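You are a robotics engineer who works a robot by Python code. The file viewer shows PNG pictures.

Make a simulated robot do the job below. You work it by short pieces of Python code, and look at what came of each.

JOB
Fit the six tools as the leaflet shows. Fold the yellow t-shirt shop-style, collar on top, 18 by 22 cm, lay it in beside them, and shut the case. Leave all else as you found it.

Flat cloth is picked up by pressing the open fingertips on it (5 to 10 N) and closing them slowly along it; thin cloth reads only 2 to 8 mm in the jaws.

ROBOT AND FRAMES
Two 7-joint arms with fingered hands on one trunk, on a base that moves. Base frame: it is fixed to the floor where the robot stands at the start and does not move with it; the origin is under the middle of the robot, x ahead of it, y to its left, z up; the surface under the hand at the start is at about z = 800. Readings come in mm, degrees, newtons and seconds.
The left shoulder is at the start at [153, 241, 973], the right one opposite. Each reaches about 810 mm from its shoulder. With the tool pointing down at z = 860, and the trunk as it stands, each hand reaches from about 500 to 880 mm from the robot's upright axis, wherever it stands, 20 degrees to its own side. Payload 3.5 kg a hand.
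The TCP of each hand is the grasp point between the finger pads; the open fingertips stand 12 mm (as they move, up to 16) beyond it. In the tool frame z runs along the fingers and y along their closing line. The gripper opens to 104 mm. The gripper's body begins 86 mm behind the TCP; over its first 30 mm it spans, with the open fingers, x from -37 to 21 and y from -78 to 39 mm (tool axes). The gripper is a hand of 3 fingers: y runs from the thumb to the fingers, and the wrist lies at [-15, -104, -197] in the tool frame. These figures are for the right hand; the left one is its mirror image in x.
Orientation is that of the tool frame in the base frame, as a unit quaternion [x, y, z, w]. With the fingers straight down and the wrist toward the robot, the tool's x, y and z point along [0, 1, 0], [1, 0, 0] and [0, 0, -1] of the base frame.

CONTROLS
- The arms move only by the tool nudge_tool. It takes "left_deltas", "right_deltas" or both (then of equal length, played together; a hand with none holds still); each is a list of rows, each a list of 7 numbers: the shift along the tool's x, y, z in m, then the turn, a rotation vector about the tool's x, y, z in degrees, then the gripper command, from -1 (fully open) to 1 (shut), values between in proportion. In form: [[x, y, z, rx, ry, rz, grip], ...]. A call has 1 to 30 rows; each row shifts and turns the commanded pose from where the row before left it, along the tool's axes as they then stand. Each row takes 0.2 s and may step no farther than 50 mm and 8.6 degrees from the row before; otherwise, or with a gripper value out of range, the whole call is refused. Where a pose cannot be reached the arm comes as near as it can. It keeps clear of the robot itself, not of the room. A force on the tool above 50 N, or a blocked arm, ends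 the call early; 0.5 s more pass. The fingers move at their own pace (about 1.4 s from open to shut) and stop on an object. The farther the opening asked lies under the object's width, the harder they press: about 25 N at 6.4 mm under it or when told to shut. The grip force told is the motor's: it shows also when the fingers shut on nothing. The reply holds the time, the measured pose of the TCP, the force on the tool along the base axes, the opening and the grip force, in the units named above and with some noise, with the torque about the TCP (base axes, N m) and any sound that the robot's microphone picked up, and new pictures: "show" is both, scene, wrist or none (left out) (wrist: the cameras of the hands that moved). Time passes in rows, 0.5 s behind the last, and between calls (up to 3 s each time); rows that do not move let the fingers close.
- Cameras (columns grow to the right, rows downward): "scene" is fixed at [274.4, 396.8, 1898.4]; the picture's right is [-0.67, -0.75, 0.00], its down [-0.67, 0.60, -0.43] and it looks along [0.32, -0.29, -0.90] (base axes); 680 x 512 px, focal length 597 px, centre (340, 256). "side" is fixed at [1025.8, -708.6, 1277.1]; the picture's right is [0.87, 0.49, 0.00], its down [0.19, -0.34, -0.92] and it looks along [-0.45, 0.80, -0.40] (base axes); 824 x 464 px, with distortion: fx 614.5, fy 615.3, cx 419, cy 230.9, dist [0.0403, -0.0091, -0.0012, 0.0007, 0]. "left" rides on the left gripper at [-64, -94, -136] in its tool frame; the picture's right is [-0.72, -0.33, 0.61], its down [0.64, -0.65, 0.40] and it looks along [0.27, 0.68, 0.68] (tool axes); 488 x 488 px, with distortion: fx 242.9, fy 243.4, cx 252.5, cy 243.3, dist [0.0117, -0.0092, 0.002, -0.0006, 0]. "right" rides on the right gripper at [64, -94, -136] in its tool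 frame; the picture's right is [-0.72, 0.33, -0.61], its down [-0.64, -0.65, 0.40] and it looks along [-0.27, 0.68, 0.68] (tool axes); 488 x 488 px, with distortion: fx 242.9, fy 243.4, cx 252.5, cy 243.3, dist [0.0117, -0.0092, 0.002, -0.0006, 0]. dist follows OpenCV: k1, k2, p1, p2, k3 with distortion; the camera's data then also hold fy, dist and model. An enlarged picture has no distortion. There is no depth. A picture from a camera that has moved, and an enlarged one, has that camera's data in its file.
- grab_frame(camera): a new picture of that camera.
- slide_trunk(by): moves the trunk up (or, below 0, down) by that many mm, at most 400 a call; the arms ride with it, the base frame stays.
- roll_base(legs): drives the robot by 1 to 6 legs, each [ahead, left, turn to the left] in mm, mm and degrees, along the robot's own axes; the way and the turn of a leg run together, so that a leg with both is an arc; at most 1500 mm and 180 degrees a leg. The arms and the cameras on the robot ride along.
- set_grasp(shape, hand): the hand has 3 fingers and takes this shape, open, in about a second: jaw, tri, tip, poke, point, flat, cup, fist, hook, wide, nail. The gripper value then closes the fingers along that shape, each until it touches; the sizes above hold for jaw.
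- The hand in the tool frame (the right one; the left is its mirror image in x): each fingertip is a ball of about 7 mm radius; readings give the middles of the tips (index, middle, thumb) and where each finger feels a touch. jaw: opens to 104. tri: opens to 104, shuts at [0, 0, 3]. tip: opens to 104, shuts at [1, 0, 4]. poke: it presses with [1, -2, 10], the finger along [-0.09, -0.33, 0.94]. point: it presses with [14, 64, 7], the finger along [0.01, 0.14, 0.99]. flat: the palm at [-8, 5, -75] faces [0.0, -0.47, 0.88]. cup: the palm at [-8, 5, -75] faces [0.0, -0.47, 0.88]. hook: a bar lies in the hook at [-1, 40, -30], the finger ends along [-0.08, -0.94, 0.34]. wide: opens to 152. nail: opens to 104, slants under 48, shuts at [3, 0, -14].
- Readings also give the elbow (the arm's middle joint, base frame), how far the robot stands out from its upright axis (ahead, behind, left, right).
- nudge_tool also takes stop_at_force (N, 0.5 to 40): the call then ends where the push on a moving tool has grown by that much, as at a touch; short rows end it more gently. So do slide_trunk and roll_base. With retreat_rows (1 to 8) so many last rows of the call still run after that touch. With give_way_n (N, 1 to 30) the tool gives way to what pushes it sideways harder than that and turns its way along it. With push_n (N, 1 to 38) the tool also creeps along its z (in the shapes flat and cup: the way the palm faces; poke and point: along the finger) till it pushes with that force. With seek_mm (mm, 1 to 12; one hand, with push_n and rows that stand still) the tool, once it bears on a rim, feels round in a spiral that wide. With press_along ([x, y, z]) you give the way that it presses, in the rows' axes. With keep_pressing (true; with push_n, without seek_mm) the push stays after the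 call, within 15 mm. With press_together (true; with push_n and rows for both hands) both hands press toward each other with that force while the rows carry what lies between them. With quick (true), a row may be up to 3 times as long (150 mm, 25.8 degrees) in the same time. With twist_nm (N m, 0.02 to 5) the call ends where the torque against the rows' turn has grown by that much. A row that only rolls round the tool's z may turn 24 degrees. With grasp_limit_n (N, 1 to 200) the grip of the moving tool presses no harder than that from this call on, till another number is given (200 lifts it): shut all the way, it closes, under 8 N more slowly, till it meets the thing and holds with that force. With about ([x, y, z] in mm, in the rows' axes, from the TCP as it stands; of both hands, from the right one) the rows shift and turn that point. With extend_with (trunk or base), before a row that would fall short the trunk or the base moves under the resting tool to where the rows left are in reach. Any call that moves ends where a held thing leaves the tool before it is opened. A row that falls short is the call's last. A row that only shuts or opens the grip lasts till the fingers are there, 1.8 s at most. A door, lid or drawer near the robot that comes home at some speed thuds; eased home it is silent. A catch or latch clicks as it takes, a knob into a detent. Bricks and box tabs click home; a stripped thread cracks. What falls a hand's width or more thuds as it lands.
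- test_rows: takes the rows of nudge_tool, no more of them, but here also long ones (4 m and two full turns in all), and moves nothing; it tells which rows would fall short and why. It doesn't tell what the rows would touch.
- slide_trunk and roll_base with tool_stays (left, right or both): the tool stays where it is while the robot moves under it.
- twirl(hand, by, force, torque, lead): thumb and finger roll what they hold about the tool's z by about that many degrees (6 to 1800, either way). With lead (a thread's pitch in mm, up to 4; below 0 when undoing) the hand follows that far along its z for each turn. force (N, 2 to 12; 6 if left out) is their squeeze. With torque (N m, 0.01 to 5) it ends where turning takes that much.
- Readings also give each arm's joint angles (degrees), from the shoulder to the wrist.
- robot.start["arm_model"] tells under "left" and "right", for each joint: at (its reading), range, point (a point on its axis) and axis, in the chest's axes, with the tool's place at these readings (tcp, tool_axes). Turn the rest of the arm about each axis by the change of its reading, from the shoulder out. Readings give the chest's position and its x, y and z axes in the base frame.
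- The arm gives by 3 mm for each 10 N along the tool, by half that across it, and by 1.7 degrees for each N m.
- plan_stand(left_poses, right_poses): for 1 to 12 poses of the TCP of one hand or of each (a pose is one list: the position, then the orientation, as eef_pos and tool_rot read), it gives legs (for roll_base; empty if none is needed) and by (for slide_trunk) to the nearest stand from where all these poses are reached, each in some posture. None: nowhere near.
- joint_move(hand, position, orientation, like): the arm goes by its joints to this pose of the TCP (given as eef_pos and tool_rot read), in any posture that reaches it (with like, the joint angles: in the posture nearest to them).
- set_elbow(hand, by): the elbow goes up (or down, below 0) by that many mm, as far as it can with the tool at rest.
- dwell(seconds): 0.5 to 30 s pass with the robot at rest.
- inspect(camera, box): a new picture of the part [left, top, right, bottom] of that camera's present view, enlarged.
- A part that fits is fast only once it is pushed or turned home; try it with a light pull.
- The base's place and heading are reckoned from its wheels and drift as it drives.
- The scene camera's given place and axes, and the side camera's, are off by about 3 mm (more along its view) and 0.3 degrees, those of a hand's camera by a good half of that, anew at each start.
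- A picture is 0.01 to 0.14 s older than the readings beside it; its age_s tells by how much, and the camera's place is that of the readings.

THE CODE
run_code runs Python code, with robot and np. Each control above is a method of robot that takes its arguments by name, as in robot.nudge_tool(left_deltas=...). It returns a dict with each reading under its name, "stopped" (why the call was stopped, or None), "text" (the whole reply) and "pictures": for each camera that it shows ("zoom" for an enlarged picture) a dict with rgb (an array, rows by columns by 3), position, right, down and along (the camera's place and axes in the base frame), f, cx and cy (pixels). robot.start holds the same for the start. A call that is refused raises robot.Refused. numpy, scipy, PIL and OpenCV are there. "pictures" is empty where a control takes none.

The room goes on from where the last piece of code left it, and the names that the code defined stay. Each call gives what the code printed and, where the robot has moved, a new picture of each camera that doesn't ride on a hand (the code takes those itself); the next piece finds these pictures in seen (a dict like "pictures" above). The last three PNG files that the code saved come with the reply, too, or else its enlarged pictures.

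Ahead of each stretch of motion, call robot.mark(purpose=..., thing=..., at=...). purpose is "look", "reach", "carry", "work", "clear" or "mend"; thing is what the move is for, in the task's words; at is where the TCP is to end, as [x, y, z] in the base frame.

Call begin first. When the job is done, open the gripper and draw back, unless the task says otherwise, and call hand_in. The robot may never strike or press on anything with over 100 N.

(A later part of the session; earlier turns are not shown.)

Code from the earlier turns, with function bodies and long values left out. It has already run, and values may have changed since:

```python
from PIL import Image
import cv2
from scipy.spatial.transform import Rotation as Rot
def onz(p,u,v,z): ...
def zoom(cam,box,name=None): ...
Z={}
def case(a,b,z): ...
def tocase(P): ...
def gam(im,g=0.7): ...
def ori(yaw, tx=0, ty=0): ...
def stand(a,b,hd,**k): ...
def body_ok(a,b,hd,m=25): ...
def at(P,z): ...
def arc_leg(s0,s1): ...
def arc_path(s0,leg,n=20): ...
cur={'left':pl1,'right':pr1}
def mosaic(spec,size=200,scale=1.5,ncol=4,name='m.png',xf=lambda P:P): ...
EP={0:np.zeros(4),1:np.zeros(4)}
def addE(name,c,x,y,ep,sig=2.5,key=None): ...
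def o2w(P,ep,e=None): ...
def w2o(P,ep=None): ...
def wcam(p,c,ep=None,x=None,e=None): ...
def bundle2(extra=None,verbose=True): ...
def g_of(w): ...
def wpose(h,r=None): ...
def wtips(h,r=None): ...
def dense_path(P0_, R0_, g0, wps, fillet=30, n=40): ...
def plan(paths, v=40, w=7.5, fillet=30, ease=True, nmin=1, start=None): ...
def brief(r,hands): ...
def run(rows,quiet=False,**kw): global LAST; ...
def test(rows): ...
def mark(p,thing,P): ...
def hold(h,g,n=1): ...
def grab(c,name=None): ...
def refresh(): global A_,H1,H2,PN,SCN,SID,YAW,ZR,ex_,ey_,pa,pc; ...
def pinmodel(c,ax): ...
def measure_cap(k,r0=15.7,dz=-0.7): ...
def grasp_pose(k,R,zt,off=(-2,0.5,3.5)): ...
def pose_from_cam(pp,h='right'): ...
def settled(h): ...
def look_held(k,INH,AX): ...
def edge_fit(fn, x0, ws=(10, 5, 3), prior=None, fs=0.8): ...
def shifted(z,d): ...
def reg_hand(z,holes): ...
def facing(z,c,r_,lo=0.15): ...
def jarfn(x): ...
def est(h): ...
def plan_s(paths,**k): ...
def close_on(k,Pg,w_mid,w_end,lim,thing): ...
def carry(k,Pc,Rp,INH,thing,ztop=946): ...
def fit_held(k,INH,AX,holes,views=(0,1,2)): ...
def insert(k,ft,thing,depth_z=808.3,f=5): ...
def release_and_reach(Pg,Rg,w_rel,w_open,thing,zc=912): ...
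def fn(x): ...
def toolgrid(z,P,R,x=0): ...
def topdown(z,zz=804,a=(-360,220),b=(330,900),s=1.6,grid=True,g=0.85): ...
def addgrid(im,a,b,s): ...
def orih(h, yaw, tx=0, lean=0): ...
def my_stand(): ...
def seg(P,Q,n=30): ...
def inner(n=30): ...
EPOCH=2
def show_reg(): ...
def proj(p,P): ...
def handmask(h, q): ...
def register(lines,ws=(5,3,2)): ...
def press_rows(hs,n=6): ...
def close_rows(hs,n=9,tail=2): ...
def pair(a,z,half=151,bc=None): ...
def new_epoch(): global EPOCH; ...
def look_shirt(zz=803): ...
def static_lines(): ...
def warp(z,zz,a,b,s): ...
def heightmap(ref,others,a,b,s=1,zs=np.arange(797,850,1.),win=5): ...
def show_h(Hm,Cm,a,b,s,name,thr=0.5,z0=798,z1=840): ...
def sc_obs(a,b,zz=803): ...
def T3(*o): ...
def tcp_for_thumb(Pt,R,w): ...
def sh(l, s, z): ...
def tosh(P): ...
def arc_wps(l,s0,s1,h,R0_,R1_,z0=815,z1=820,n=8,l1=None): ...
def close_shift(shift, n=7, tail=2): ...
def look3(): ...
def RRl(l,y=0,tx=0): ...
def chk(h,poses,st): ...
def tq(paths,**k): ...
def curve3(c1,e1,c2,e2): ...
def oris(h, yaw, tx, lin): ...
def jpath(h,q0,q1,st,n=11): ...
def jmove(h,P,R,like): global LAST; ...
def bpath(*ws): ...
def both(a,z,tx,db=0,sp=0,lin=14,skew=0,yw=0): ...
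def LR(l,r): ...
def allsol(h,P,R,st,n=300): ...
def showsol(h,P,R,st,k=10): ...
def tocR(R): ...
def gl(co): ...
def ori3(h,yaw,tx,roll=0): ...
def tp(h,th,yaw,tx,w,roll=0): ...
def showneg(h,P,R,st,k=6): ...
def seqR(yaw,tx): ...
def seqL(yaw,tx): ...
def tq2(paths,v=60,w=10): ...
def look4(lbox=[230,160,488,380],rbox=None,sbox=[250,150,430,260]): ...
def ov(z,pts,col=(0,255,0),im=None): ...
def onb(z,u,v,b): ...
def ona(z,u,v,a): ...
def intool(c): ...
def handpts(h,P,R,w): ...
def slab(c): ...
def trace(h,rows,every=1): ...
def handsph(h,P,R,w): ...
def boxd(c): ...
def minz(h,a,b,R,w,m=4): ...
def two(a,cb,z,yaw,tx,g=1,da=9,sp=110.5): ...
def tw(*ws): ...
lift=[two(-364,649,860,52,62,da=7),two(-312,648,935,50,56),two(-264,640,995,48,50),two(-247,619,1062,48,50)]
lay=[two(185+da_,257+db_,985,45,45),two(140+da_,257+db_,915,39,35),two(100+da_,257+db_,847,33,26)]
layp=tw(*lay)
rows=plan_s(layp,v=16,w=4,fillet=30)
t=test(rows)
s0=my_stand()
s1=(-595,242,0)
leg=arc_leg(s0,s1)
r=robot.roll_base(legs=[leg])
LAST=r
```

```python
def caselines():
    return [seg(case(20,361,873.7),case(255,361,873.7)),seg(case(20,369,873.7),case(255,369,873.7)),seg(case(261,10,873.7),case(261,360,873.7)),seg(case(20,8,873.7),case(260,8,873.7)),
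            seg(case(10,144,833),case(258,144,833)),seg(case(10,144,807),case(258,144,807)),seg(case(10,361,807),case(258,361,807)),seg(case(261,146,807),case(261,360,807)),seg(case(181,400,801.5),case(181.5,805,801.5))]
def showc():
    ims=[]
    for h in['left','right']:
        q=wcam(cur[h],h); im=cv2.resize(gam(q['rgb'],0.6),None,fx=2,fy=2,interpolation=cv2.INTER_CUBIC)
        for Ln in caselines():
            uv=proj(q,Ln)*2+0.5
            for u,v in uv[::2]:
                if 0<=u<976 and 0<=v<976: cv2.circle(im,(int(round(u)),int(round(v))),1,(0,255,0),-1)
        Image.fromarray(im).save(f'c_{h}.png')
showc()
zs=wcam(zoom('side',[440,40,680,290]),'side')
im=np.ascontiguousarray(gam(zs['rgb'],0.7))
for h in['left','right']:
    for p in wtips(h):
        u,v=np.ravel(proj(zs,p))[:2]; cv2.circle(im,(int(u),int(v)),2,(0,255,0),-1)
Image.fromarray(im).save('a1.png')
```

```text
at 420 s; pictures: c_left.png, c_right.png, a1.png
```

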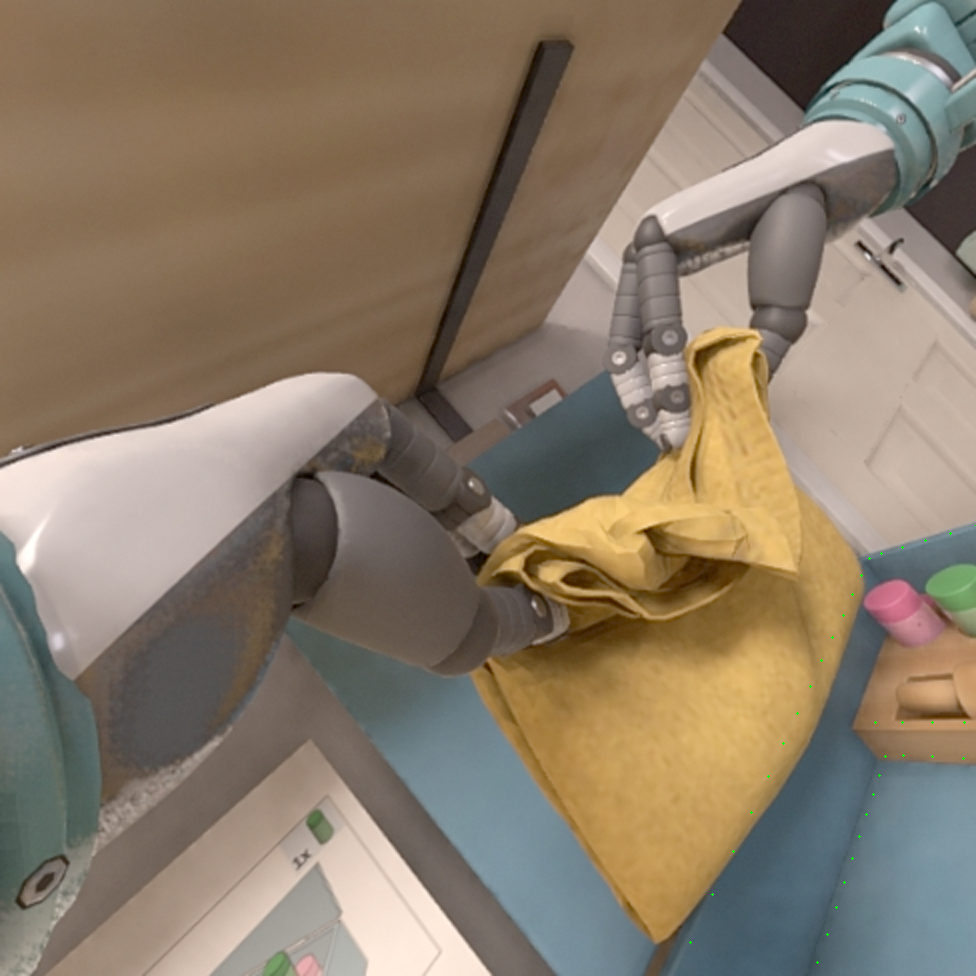

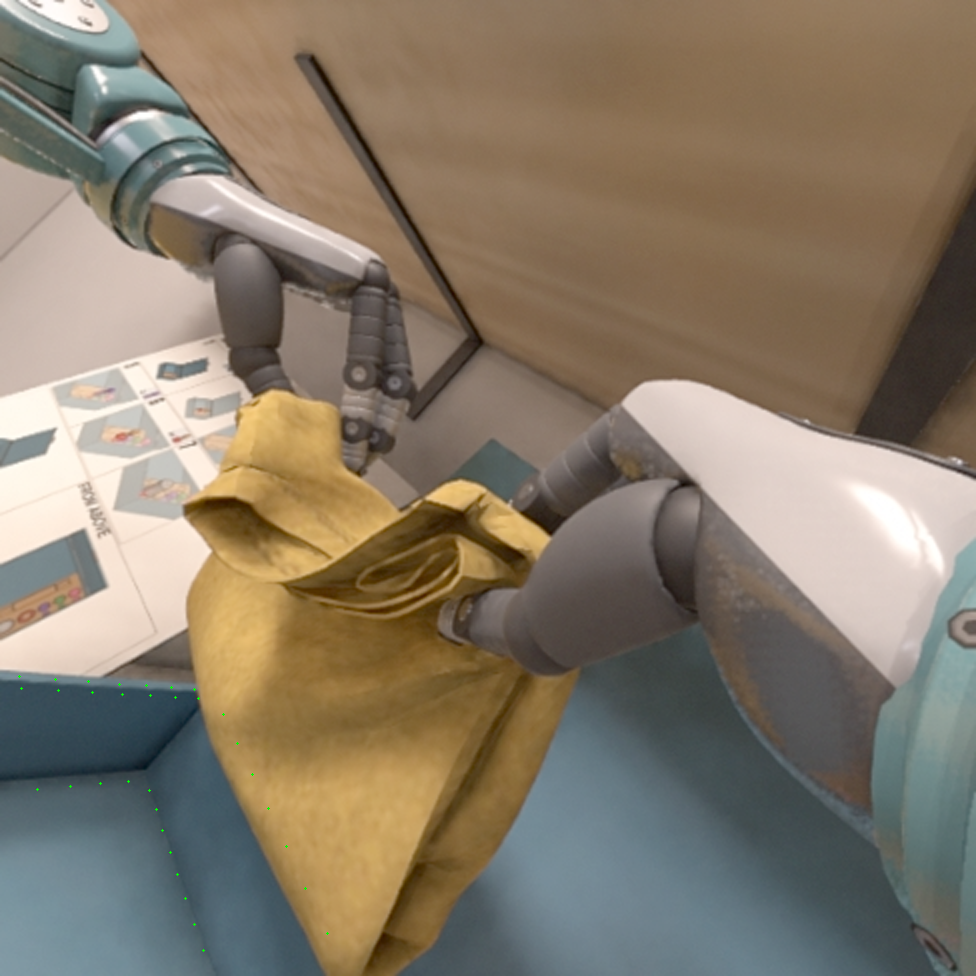

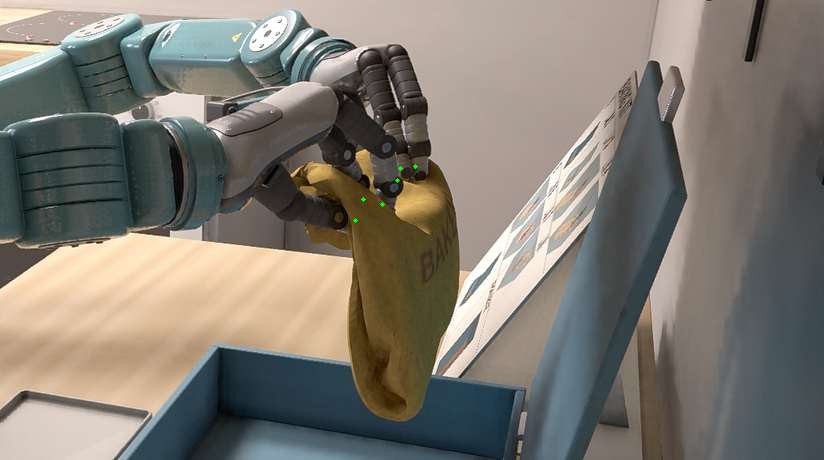

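```python
def reg2(per,ws=(6,4,2)):
    raw={h:cur[h] for h in per}; e0=EP[EPOCH].copy(); ms={}
    for h in per:
        q=wcam(raw[h],h); rgb=raw[h]['rgb'].astype(int)
        yel=(rgb[...,0]>rgb[...,2]*1.9)&(rgb[...,1]>rgb[...,2]*1.5); yel=cv2.dilate(cv2.morphologyEx(yel.astype(np.uint8),cv2.MORPH_OPEN,np.ones((5,5))),np.ones((17,17)))>0
        for i,Ln in enumerate(per[h]):
            uv=proj(q,Ln); ins=(uv>7).all(1)&(uv<481).all(1); ij=np.clip(uv.round().astype(int),0,487)
            ms[h,i]=inner(len(Ln))&handmask(h,uv)&ins&~yel[ij[:,1],ij[:,0]]
    print({k_:int(v.sum()) for k_,v in ms.items()})
    def fn(x):
        out=[]
        for h in per:
            q=wcam(raw[h],h,e=e0+[x[0],x[1],0,x[2]/10]); out+=[(q,Ln,ms[h,i]) for i,Ln in enumerate(per[h]) if ms[h,i].sum()>2]
        return out
    x=edge_fit(fn,[0,0,0],ws=ws,prior=[10,10,3],fs=0.5); EP[EPOCH]=e0+[x[0],x[1],0,x[2]/10]; print('epoch',EPOCH,EP[EPOCH].round(2),'change',x.round(1))
per={'right':[seg(case(170,361,807),case(258,361,807)),seg(case(261,230,807),case(261,358,807)),seg(case(185,369,873.7),case(258,369,873.7)),seg(case(261,361,810),case(261,361,868))],
     'left':[seg(case(200,144,807),case(258,144,807)),seg(case(261,148,807),case(261,280,807)),seg(case(180,0,873.7),case(255,0,873.7))]}
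reg2(per,ws=(8,5,3,2)); showc(); brief(LAST,['right','left']); print(my_stand())
im=np.ascontiguousarray(gam(zs['rgb'],0.7))
for h in['left','right']:
    for p in wtips(h):
        u,v=np.ravel(proj(zs,p))[:2]; cv2.circle(im,(int(u),int(v)),2,(0,255,0),-1)
Image.fromarray(im).save('a1.png')
```

```text
{('right', 0): 23, ('right', 1): 26, ('right', 2): 18, ('right', 3): 18, ('left', 0): 0, ('left', 1): 26, ('left', 2): 23}
epoch 9 [13.92 -8.01  0.56 -0.2 ] change [ 1.8 -8.8  2.1]
right W [ 788.3   -6.1 1063.8] case [ 152.8  199.3 1063.8] yaw 48.6 z [ 0.512  0.57  -0.643] F [0.7, -0.2, 0.6] T [-0.02, 0.05, -0.01] w 0.1 gf 24.9 
   tips [[6.8, 2.5, 3.8], [-12.2, 4.2, 4.1], [0.4, -12.7, 3.6]] q [142.8, 30.9, -113.4, 78.4, 5.6, 6.4, 110.6] elb [-203.3 -140.7 1100.3]
left W [ 780.3  106.9 1062.4] case [ 162.3  312.3 1062.4] yaw -48.1 z [ 0.519 -0.566 -0.641] F [0.1, -0.8, -0.5] T [-0.03, 0.02, 0.0] w 0.0 gf 24.6 
   tips [[-7.5, 2.9, 4.2], [5.1, 3.8, 4.7], [-1.8, -13.8, 4.1]] q [135.0, 36.6, -101.6, 75.4, -26.6, 14.0, 133.8] elb [-207.7  626.5 1064.5]
  t 415.6 stopped: None []
(np.float64(-602.3), np.float64(226.9), np.float64(0.4663701514644991))
at 420 s; pictures: c_left.png, c_right.png, a1.png
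```

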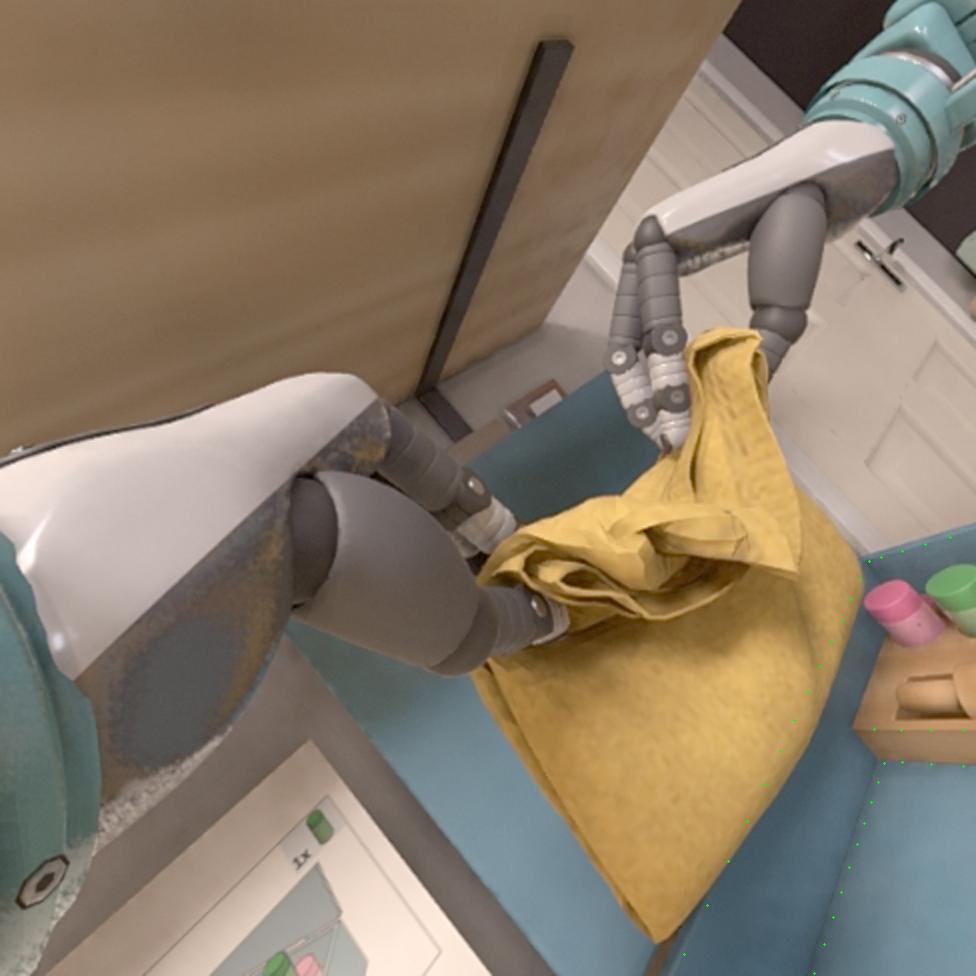

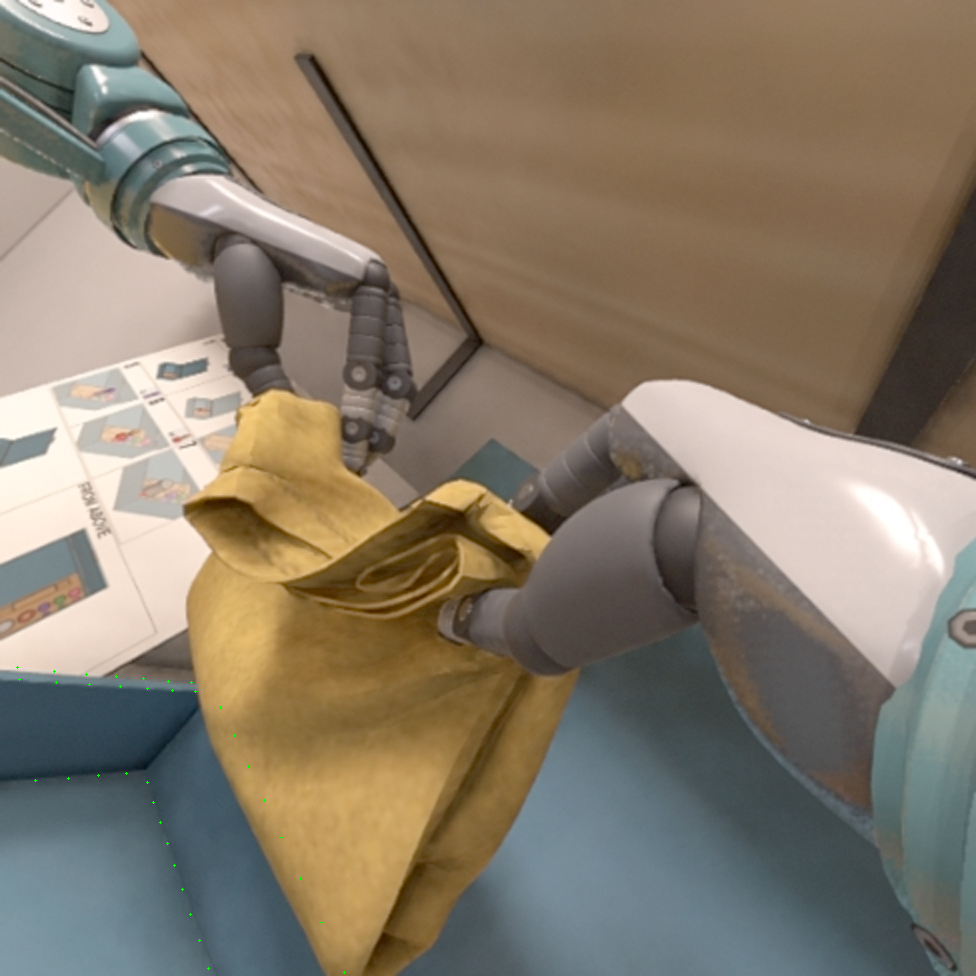

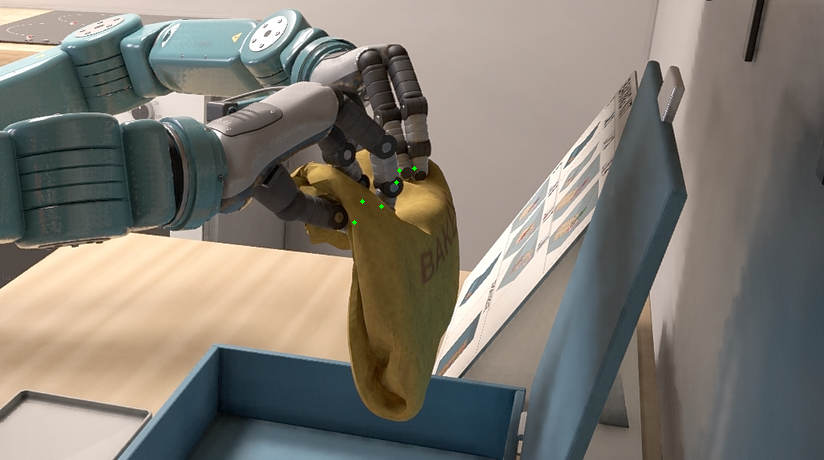

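```python
Lc=wcam(cur['left'],'left'); Rc=wcam(cur['right'],'right')
print('L bottom',T3((Lc,657/2,940/2),(Rc,192/2,595/2)),T3((Lc,657/2,940/2),(zs,440,355)))
print('R bottom',T3((Lc,862/2,585/2),(zs,378,405)),T3((Lc,862/2,585/2),(Rc,355/2,980/2)),T3((Rc,435/2,943/2),(zs,405,395)))
print('R edge mid',T3((Rc,500/2,840/2),(zs,385,345)))
print('collar back',T3((Lc,797/2,572/2),(Rc,275/2,582/2)),'collar L',T3((Lc,640/2,565/2),(Rc,186/2,508/2)))
for h in['right','left']: print(h,tocase(est(h)[0]))
```

```text
L bottom (array([182.5, 348. , 946.1]), [0.5, 0.5]) (array([207.3, 336.6, 914.8]), [10.8, 10.8])
R bottom (array([178. , 155.2, 939.4]), [2.6, 2.6]) (array([175.9, 155.4, 939.9]), [1.4, 1.4]) (array([198.5, 146.3, 955.9]), [0.6, 0.6])
R edge mid (array([184.9, 146.1, 995.1]), [6.6, 6.6])
collar back (array([ 123.5,  250.7, 1009.9]), [6.1, 6.1]) collar L (array([ 115.8,  296. , 1028.1]), [18.0, 18.0])
right [ 154.1  199.7 1063.3]
left [ 162.8  312.  1061.9]
at 420 s; pictures: none, as the robot has not moved
```

```python
def clr(rows,every=1):
    S_={h:list(est(h)) for h in ('right','left') if h+'_deltas' in rows}; n=len(next(iter(rows.values()))); out=[]
    for i in range(n):
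        line=[i]; C={}
        for h,(P,R) in S_.items():
            row=rows[h+'_deltas'][i]; P=P+R@np.array(row[:3])*1000; R=R@Rot.from_rotvec(np.radians(row[3:6])).as_matrix(); S_[h]=[P,R]
            c,rad=handsph(h,P,R,(1-row[6])*52); C[h]=(c,rad); line+=[h[0],tocase(P).round().tolist(),round((boxd(c)-rad).min(),1)]
        if len(C)==2:
            (c1,r1),(c2,r2)=C.values(); line+=['between',round((np.linalg.norm(c1[:,None]-c2[None],axis=2)-r1[:,None]-r2[None]).min())]
        if i%every==0 or i==n-1: print(*line)
lay=[two(186,260,955,45,45,da=7,sp=112),two(143,260,912,39,35,da=7,sp=112),two(112,259.5,877,35,29,da=7,sp=112),two(98,259,850,33,26,da=7,sp=112)]
rows=plan_s(tw(*lay),v=15,w=4,fillet=25); t=test(rows); clr(rows,2)
```

```text
test 18 rows: every row is in reach
left fingertips at the last pose, as now bent (base frame): [[710.0, 103.0, 848.0], [716.0, 114.0, 847.0], [698.0, 113.0, 840.0]]
right fingertips at the last pose, as now bent (base frame): [[718.0, 8.0, 847.0], [732.0, -6.0, 848.0], [712.0, -5.0, 841.0]]
0 r [156.0, 200.0, 1056.0] 175.7 l [165.0, 312.0, 1054.0] 167.2 between 80
2 r [165.0, 201.0, 1027.0] 151.3 l [173.0, 313.0, 1026.0] 140.2 between 80
4 r [173.0, 202.0, 999.0] 126.9 l [181.0, 314.0, 998.0] 113.3 between 80
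6 r [181.0, 203.0, 970.0] 102.8 l [188.0, 315.0, 970.0] 86.6 between 79
8 r [173.0, 204.0, 943.0] 84.8 l [180.0, 316.0, 943.0] 62.2 between 75
10 r [153.0, 204.0, 922.0] 75.3 l [160.0, 316.0, 922.0] 45.6 between 69
12 r [132.0, 204.0, 900.0] 60.6 l [140.0, 316.0, 900.0] 31.2 between 65
14 r [114.0, 204.0, 878.0] 47.4 l [120.0, 316.0, 878.0] 18.8 between 62
16 r [100.0, 203.0, 855.0] 29.2 l [107.0, 315.0, 855.0] 7.1 between 60
17 r [98.0, 203.0, 850.0] 25.1 l [105.0, 315.0, 850.0] 6.6 between 60
at 420 s; pictures: scene, side
```

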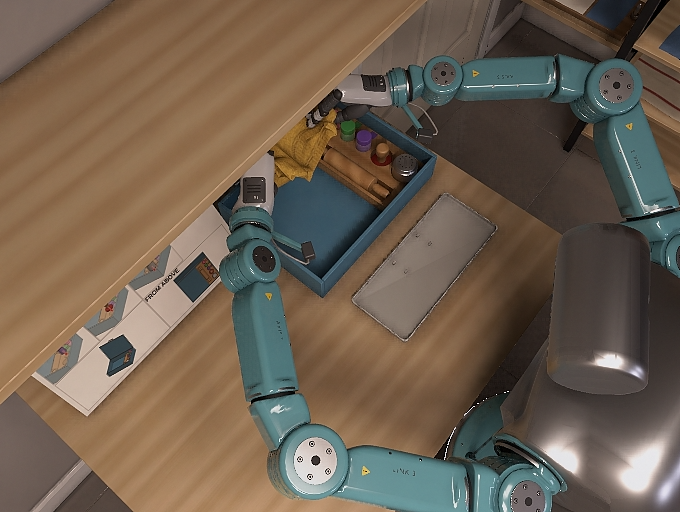

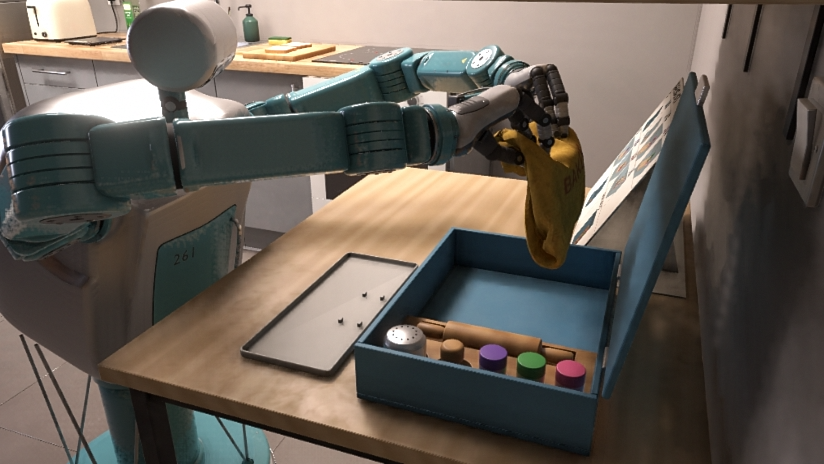

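```python
rows=plan_s(tw(*lay[:3]),v=15,w=4,fillet=25); t=test(rows)
if 'every row' in t['text']:
    mark('carry','yellow t-shirt',lay[-1]['right'][0])
    r=run(rows)
def look5():
    grab('left'); grab('right'); Z['l']=wcam(cur['left'],'left'); Z['r']=wcam(cur['right'],'right')
    Z['s']=wcam(zoom('side',[380,170,680,400]),'side'); Image.fromarray(gam(Z['s']['rgb'],0.7)).save('zs.png')
    Z['sc']=wcam(zoom('scene',[200,100,440,300]),'scene'); Image.fromarray(gam(Z['sc']['rgb'],0.8)).save('zc.png')
    Image.fromarray(np.hstack([gam(Z['l']['rgb'],0.7),gam(Z['r']['rgb'],0.7)])).save('z0.png')
look5()
```

```text
test 16 rows: every row is in reach
left fingertips at the last pose, as now bent (base frame): [[724.0, 106.0, 875.0], [730.0, 117.0, 874.0], [712.0, 117.0, 866.0]]
right fingertips at the last pose, as now bent (base frame): [[732.0, 11.0, 875.0], [746.0, -3.0, 875.0], [726.0, -3.0, 867.0]]
rows 16
right W [746.9  -7.9 876.4] case [111.7 204.  876.4] yaw 35.0 z [ 0.399  0.285 -0.872] F [0.4, 1.5, -0.2] T [0.04, -0.02, 0.02] w 0.1 gf 25.2 
   tips [[6.8, 2.5, 3.8], [-12.2, 4.2, 4.1], [-0.5, -12.2, 3.9]] q [148.6, 22.1, -135.5, 98.4, 18.6, -17.7, 113.7] elb [-199.2 -104.5 1121.2]
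left W [737.4 102.9 878.1] case [119.3 314.8 878.1] yaw -34.8 z [ 0.396 -0.278 -0.875] F [-0.8, -2.1, 0.1] T [-0.03, -0.01, -0.01] w 0.0 gf 24.5 
   tips [[-7.5, 2.9, 4.2], [5.1, 3.8, 4.7], [-0.7, -14.2, 3.0]] q [152.6, 25.5, -143.7, 98.0, -6.3, -10.7, 137.7] elb [-217.3  586.3 1131.6]
  t 423.6 stopped: None ["left joints allow a turn about the tool's z of: [100.0, -170.0]", "right joints allow a turn about the tool's z of: [150.0, -100.0]"]
at 426 s; pictures: scene, side, zs.png, zc.png, z0.png
```

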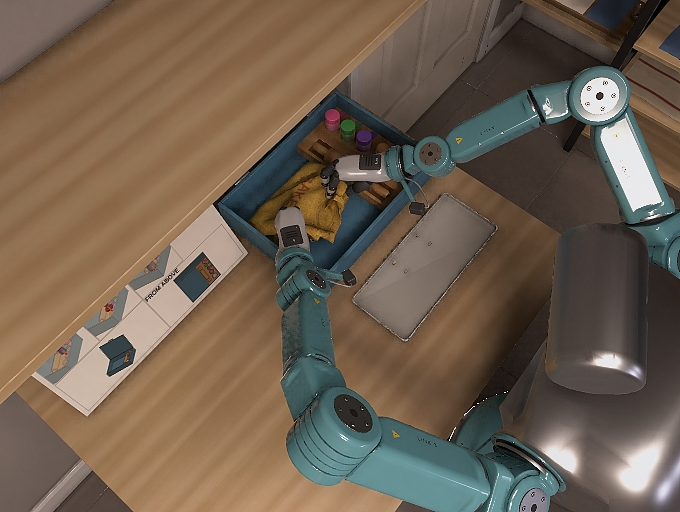

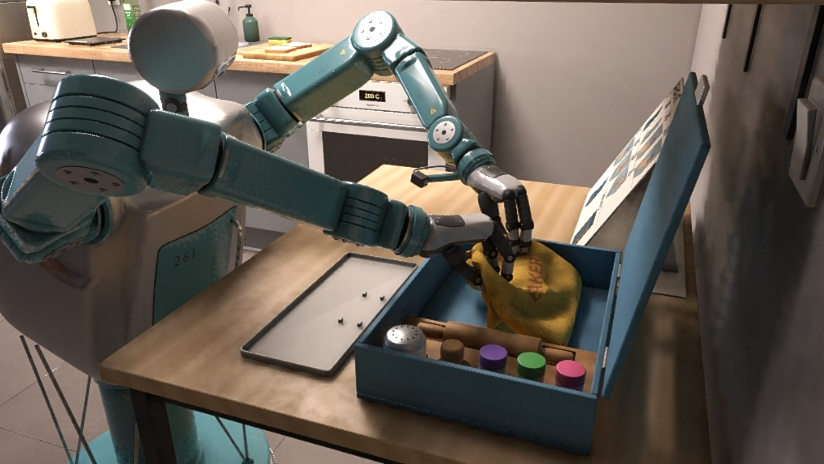

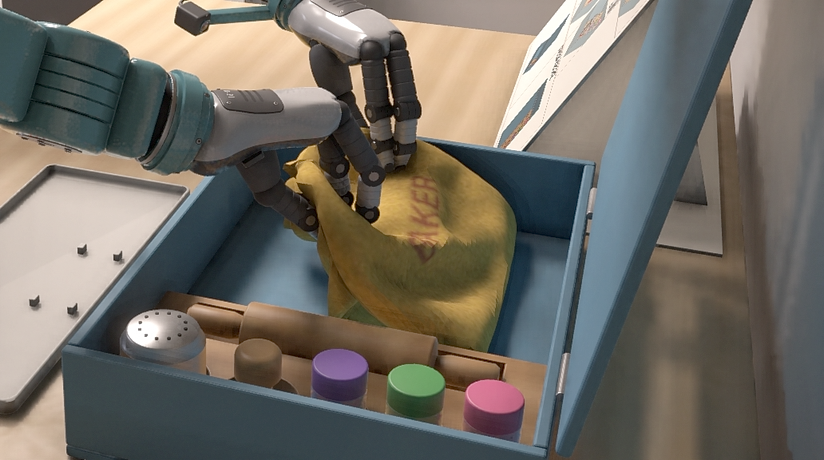

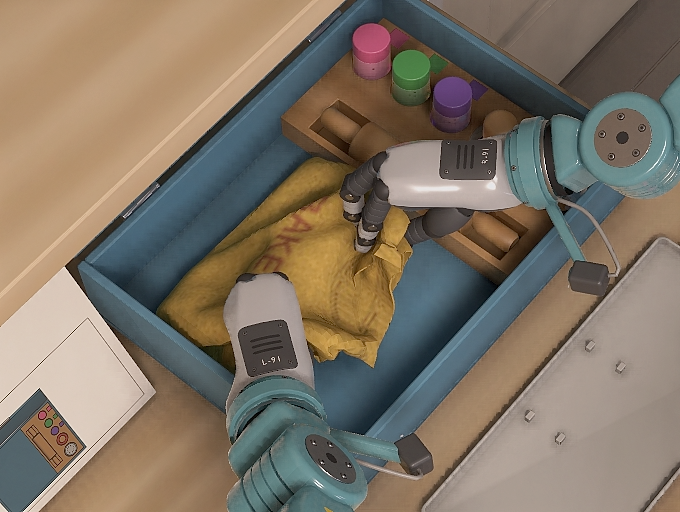

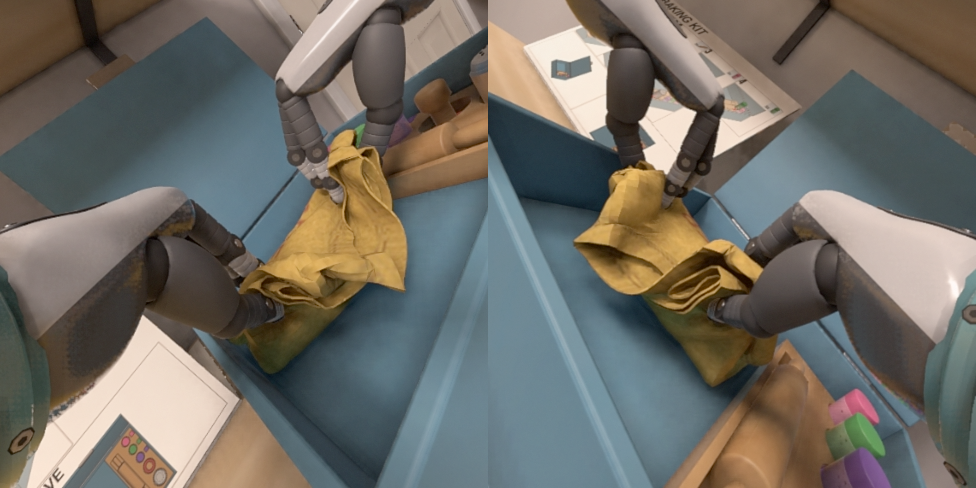

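```python
Ls,Rs,Ss,Cs=Z['l'],Z['r'],Z['s'],Z['sc']
print('lower R corner',T3((Rs,713-488,386),(Ss,332,322)), tocase(onz(Rs,713-488,386,810)))
print('lower L corner',tocase(onz(Ls,270,373,810)))
print('fold R',T3((Cs,315,158),(Ss,490,352)),tocase(onz(Cs,315,158,825)))
print('fold L',T3((Cs,160,308),(Ss,515,218)),tocase(onz(Cs,160,308,825)))
print('B letter',T3((Cs,330,212),(Ss,428,252)),'K',T3((Cs,292,235),(Ss,424,215)))
print('collar tip L',T3((Cs,375,365),(Rs,574-488,241)),'collar R',T3((Cs,400,213),(Ls,345,132)))
zr=wcam(zoom('right',[130,250,330,430]),'right'); zl=wcam(zoom('left',[200,230,400,410]),'left')
Image.fromarray(np.hstack([gam(zl['rgb'],0.55),gam(zr['rgb'],0.55)])).save('a1.png')
zs=wcam(zoom('side',[450,220,610,360]),'side'); Image.fromarray(gam(zs['rgb'],0.55)).save('a2.png')
Image.fromarray(topdown(Cs,820,a=(-20,290),b=(100,390),s=2.6)).save('a3.png')
for a in(70,80,90): print(a,[minz('left',a+7,315,ori3('left',y,t_),20) for y,t_ in[(33,26),(33,20),(40,18),(30,15)]])
```

```text
lower R corner (array([118. , 164. , 819.4]), [1.0, 1.0]) [128.3 162.9 810. ]
lower L corner [154.2 355.4 810. ]
fold R (array([220. , 153.7, 825.8]), [4.4, 4.4]) [215.7 152.8 825. ]
fold L (array([216.5, 341.1, 829.1]), [0.3, 0.3]) [218.2 339.8 825. ]
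B letter (array([164.8, 203. , 860.6]), [8.4, 8.4]) K (array([161.7, 241.4, 870.9]), [0.8, 0.8])
collar tip L (array([ 46.4, 278. , 845.5]), [0.3, 0.3]) collar R (array([ 91.9, 191.5, 911.5]), [0.8, 0.8])
70 [846, 837, 850, 826]
80 [846, 837, 850, 826]
90 [846, 837, 850, 826]
at 427 s; pictures: a1.png, a2.png, a3.png
```

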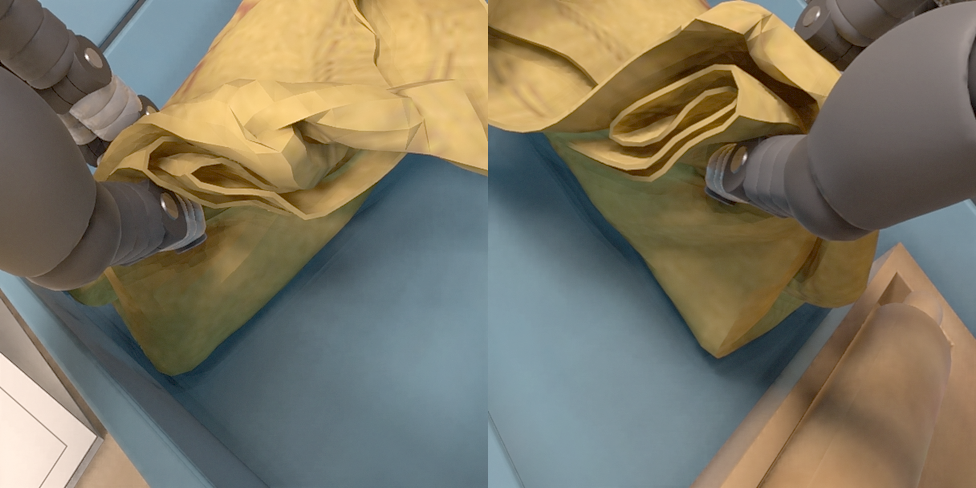

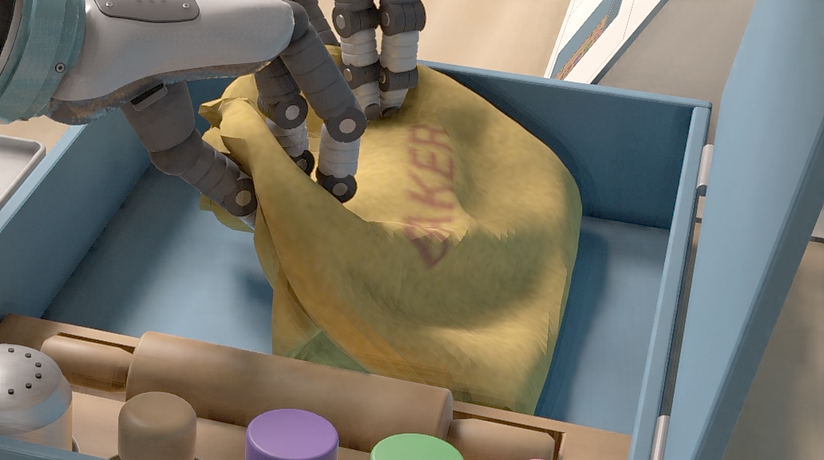

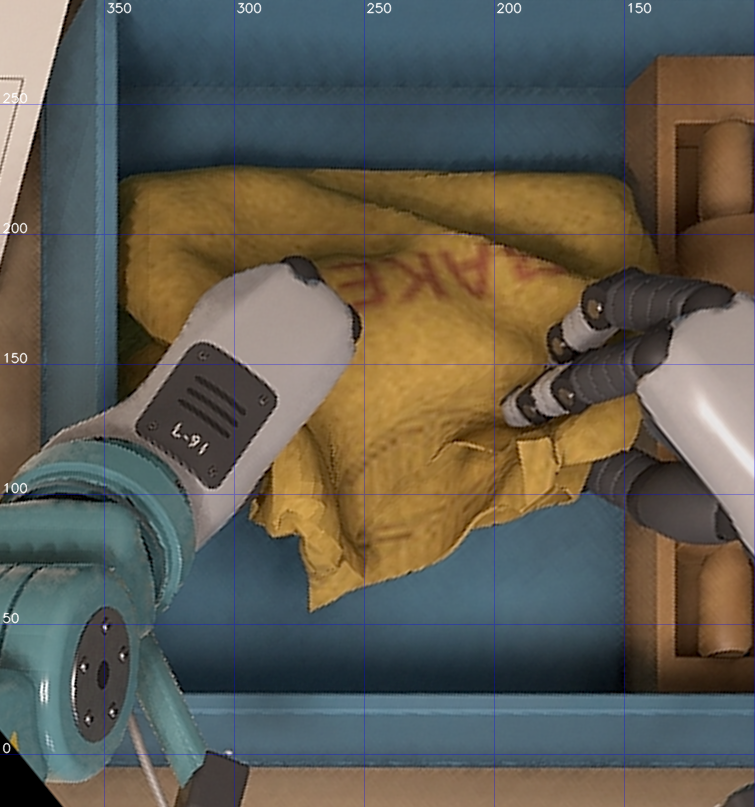

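```python
k_=dict(da=7,sp=112)
re=[two(133,259,914,38,34,**k_),two(172,259,948,42,40,**k_),two(204,259,953,44,43,**k_)]
lay2=[two(206,259,942,44,43,**k_),two(166,259,930,41,39,**k_),two(129,259,904,38,33,**k_),two(105,259,875,35,28,**k_),two(94,259,849,33,25,**k_)]
rows=plan_s(tw(*(re+lay2)),v=16,w=4,fillet=15); t0=test(rows)
rows=plan_s(tw(*re),v=14,w=4,fillet=25); t=test(rows)
if 'every row' in t['text'] and 'every row' in t0['text']:
    mark('mend','yellow t-shirt',re[-1]['right'][0])
    r=run(rows); look5()
```

```text
test 20 rows: every row is in reach
left fingertips at the last pose, as now bent (base frame): [[706.0, 103.0, 845.0], [713.0, 114.0, 845.0], [694.0, 115.0, 838.0]]
right fingertips at the last pose, as now bent (base frame): [[714.0, 6.0, 847.0], [728.0, -8.0, 847.0], [708.0, -9.0, 840.0]]
test 11 rows: every row is in reach
left fingertips at the last pose, as now bent (base frame): [[813.0, 120.0, 951.0], [822.0, 130.0, 951.0], [807.0, 132.0, 939.0]]
right fingertips at the last pose, as now bent (base frame): [[822.0, 24.0, 952.0], [838.0, 12.0, 953.0], [820.0, 10.0, 941.0]]
rows 11
right W [838.6   4.5 954.7] case [204.1 202.1 954.7] yaw 43.8 z [ 0.494  0.47  -0.731] F [0.4, -0.6, 0.0] T [0.02, 0.0, -0.03] w 0.1 gf 25.0 
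   tips [[6.8, 2.5, 3.8], [-12.2, 4.2, 4.1], [-0.5, -12.2, 3.9]] q [133.0, 23.7, -116.7, 68.4, 9.1, 4.9, 104.4] elb [-167.3 -107.1 1057.1]
left W [829.  117.5 952.1] case [212.  315.3 952.1] yaw -43.9 z [ 0.489 -0.476 -0.731] F [0.3, -0.2, -0.1] T [0.03, 0.03, 0.0] w 0.0 gf 24.9 
   tips [[-7.5, 2.9, 4.2], [5.1, 3.8, 4.7], [-0.7, -14.2, 3.0]] q [126.9, 30.0, -106.5, 65.0, -16.9, 13.8, 121.1] elb [-180.   596.1 1032.5]
  t 429.2 stopped: None ["left joints allow a turn about the tool's z of: [30.0, -130.0]", "right joints allow a turn about the tool's z of: [120.0, -40.0]"]
at 430 s; pictures: scene, side, zs.png, zc.png, z0.png
```

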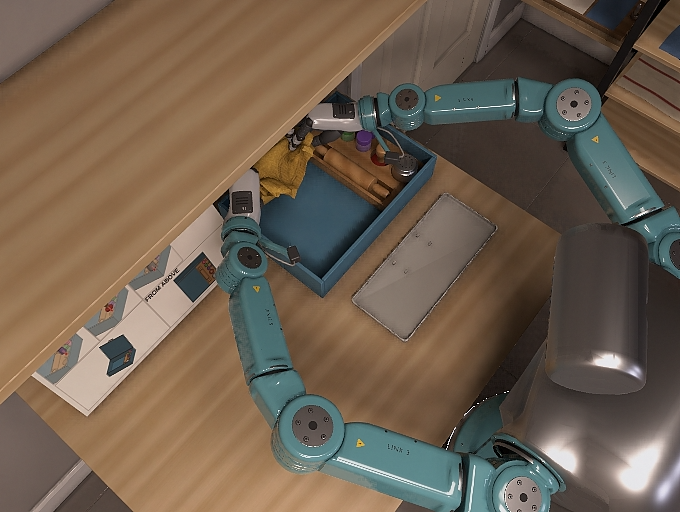

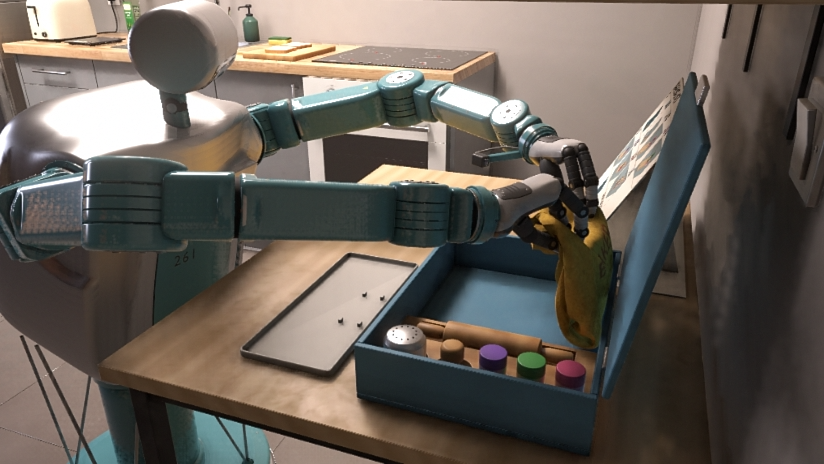

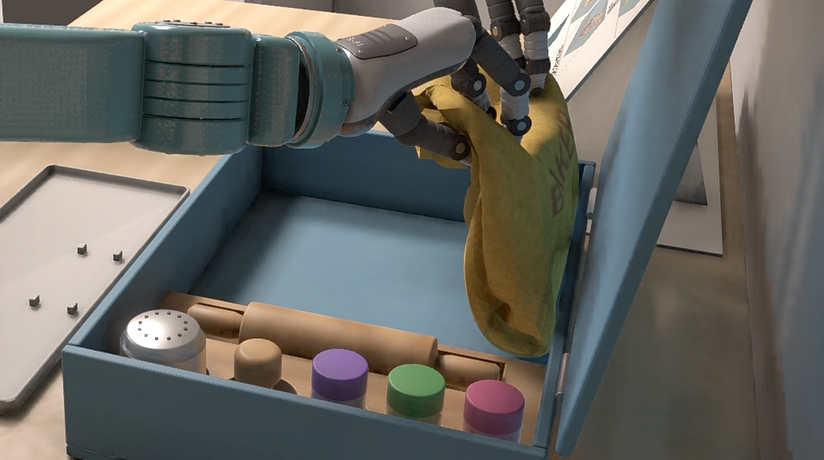

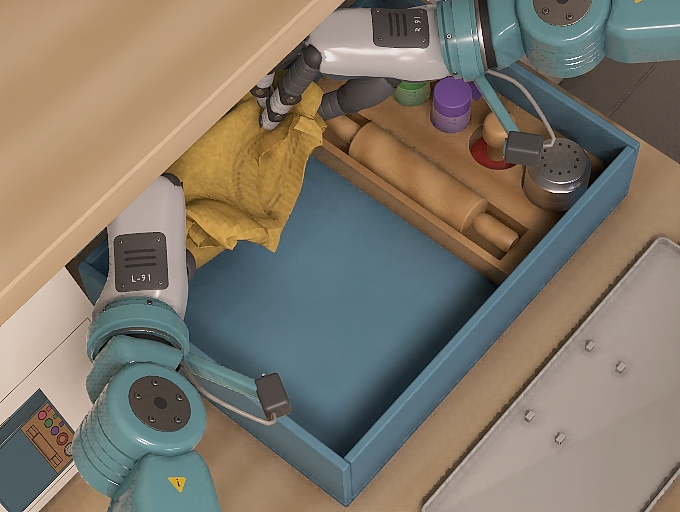

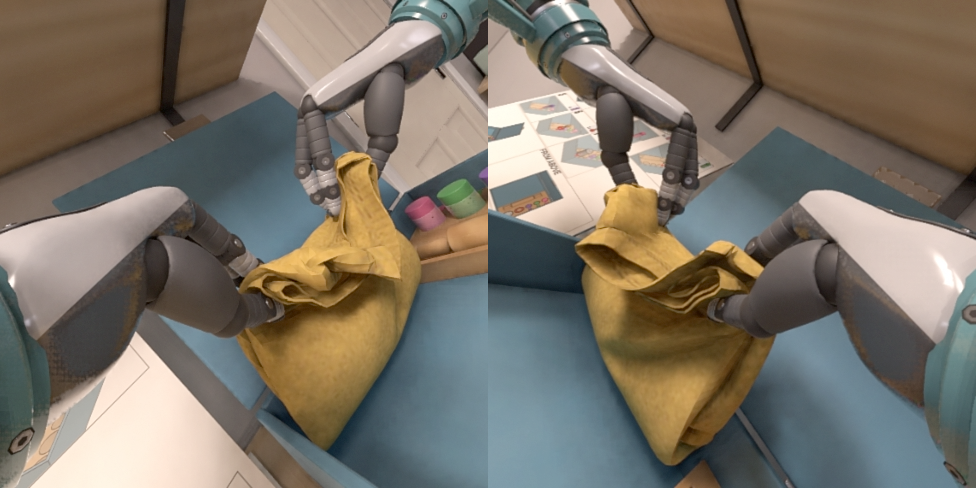

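```python
Ls,Rs,Ss,Cs=Z['l'],Z['r'],Z['s'],Z['sc']
for uv in[(467,270),(480,335),(510,354),(535,356),(552,338)]: print(uv,onb(Ss,*uv,152),onb(Ss,*uv,160))
print('R bottom',T3((Rs,673-488,464),(Ss,490,345)),T3((Rs,712-488,440),(Ss,545,350)))
print('L bottom',T3((Ls,324,450),(Rs,584-488,268)))
print('belly L',onb(Ss,465,212,345))
```

```text
(467, 270) [205.  152.  884.8] [204.1 160.  880.3]
(480, 335) [217. 152. 840.] [216.3 160.  834.9]
(510, 354) [236.6 152.  830.3] [236.1 160.  825.1]
(535, 356) [251.7 152.  832.4] [251.4 160.  827.3]
(552, 338) [260.3 152.  847.7] [260.1 160.  842.7]
R bottom (array([224.7, 154.6, 834.4]), [1.9, 1.9]) (array([259. , 147.8, 844.7]), [3.7, 3.7])
L bottom (array([222. , 354.7, 845.3]), [1.7, 1.7])
belly L [178.5 345.  825.5]
at 430 s; pictures: none, as the robot has not moved
```

```python
lay2=[two(202,258.5,935,44,43,**k_),two(164,258.5,922,41,39,**k_),two(133,258.5,902,38,33,**k_),two(109,258.5,875,35,28,**k_),two(97,258.5,850,33,25,**k_)]
rows=plan_s(tw(*lay2),v=13,w=4,fillet=8); t=test(rows); clr(rows,3)
if 'every row' in t['text']:
    mark('carry','yellow t-shirt',lay2[-1]['right'][0])
    r=run(rows); look5()
```

```text
test 14 rows: every row is in reach
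left fingertips at the last pose, as now bent (base frame): [[709.0, 103.0, 847.0], [715.0, 114.0, 847.0], [697.0, 115.0, 840.0]]
right fingertips at the last pose, as now bent (base frame): [[715.0, 6.0, 848.0], [730.0, -8.0, 848.0], [709.0, -9.0, 841.0]]
0 r [204.0, 203.0, 946.0] 75.6 l [210.0, 315.0, 946.0] 64.6 between 76
3 r [176.0, 202.0, 926.0] 73.5 l [184.0, 314.0, 926.0] 49.0 between 73
6 r [144.0, 202.0, 909.0] 65.3 l [151.0, 314.0, 909.0] 37.4 between 67
9 r [117.0, 202.0, 884.0] 50.2 l [124.0, 314.0, 884.0] 22.8 between 62
12 r [99.0, 202.0, 854.0] 28.8 l [106.0, 314.0, 854.0] 8.0 between 60
13 r [97.0, 202.0, 850.0] 25.5 l [104.0, 314.0, 850.0] 7.4 between 59
rows 14
right W [731.9 -13.  849.9] case [ 96.  201.2 849.9] yaw 33.3 z [ 0.354  0.227 -0.907] F [0.0, 1.4, -0.8] T [0.05, -0.01, 0.04] w 0.1 gf 25.0 
   tips [[6.8, 2.5, 3.8], [-12.2, 4.2, 4.1], [-0.5, -12.2, 3.9]] q [147.4, 21.3, -135.4, 101.1, 27.8, -21.3, 105.9] elb [-199.3  -99.1 1121.5]
left W [723.  100.3 849. ] case [104.6 314.5 849. ] yaw -33.1 z [ 0.357 -0.226 -0.906] F [0.2, -1.8, -0.1] T [-0.04, -0.01, 0.02] w 0.0 gf 24.8 
   tips [[-6.3, 2.8, 3.6], [5.1, 3.8, 4.7], [-0.7, -14.2, 3.0]] q [152.7, 22.6, -146.8, 101.0, 0.5, -13.8, 134.1] elb [-217.1  573.4 1140. ]
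  t 432.9 stopped: None ["left joints allow a turn about the tool's z of: [110.0, -170.0]", "right joints allow a turn about the tool's z of: [160.0, -110.0]"]
at 435 s; pictures: scene, side, zs.png, zc.png, z0.png
```

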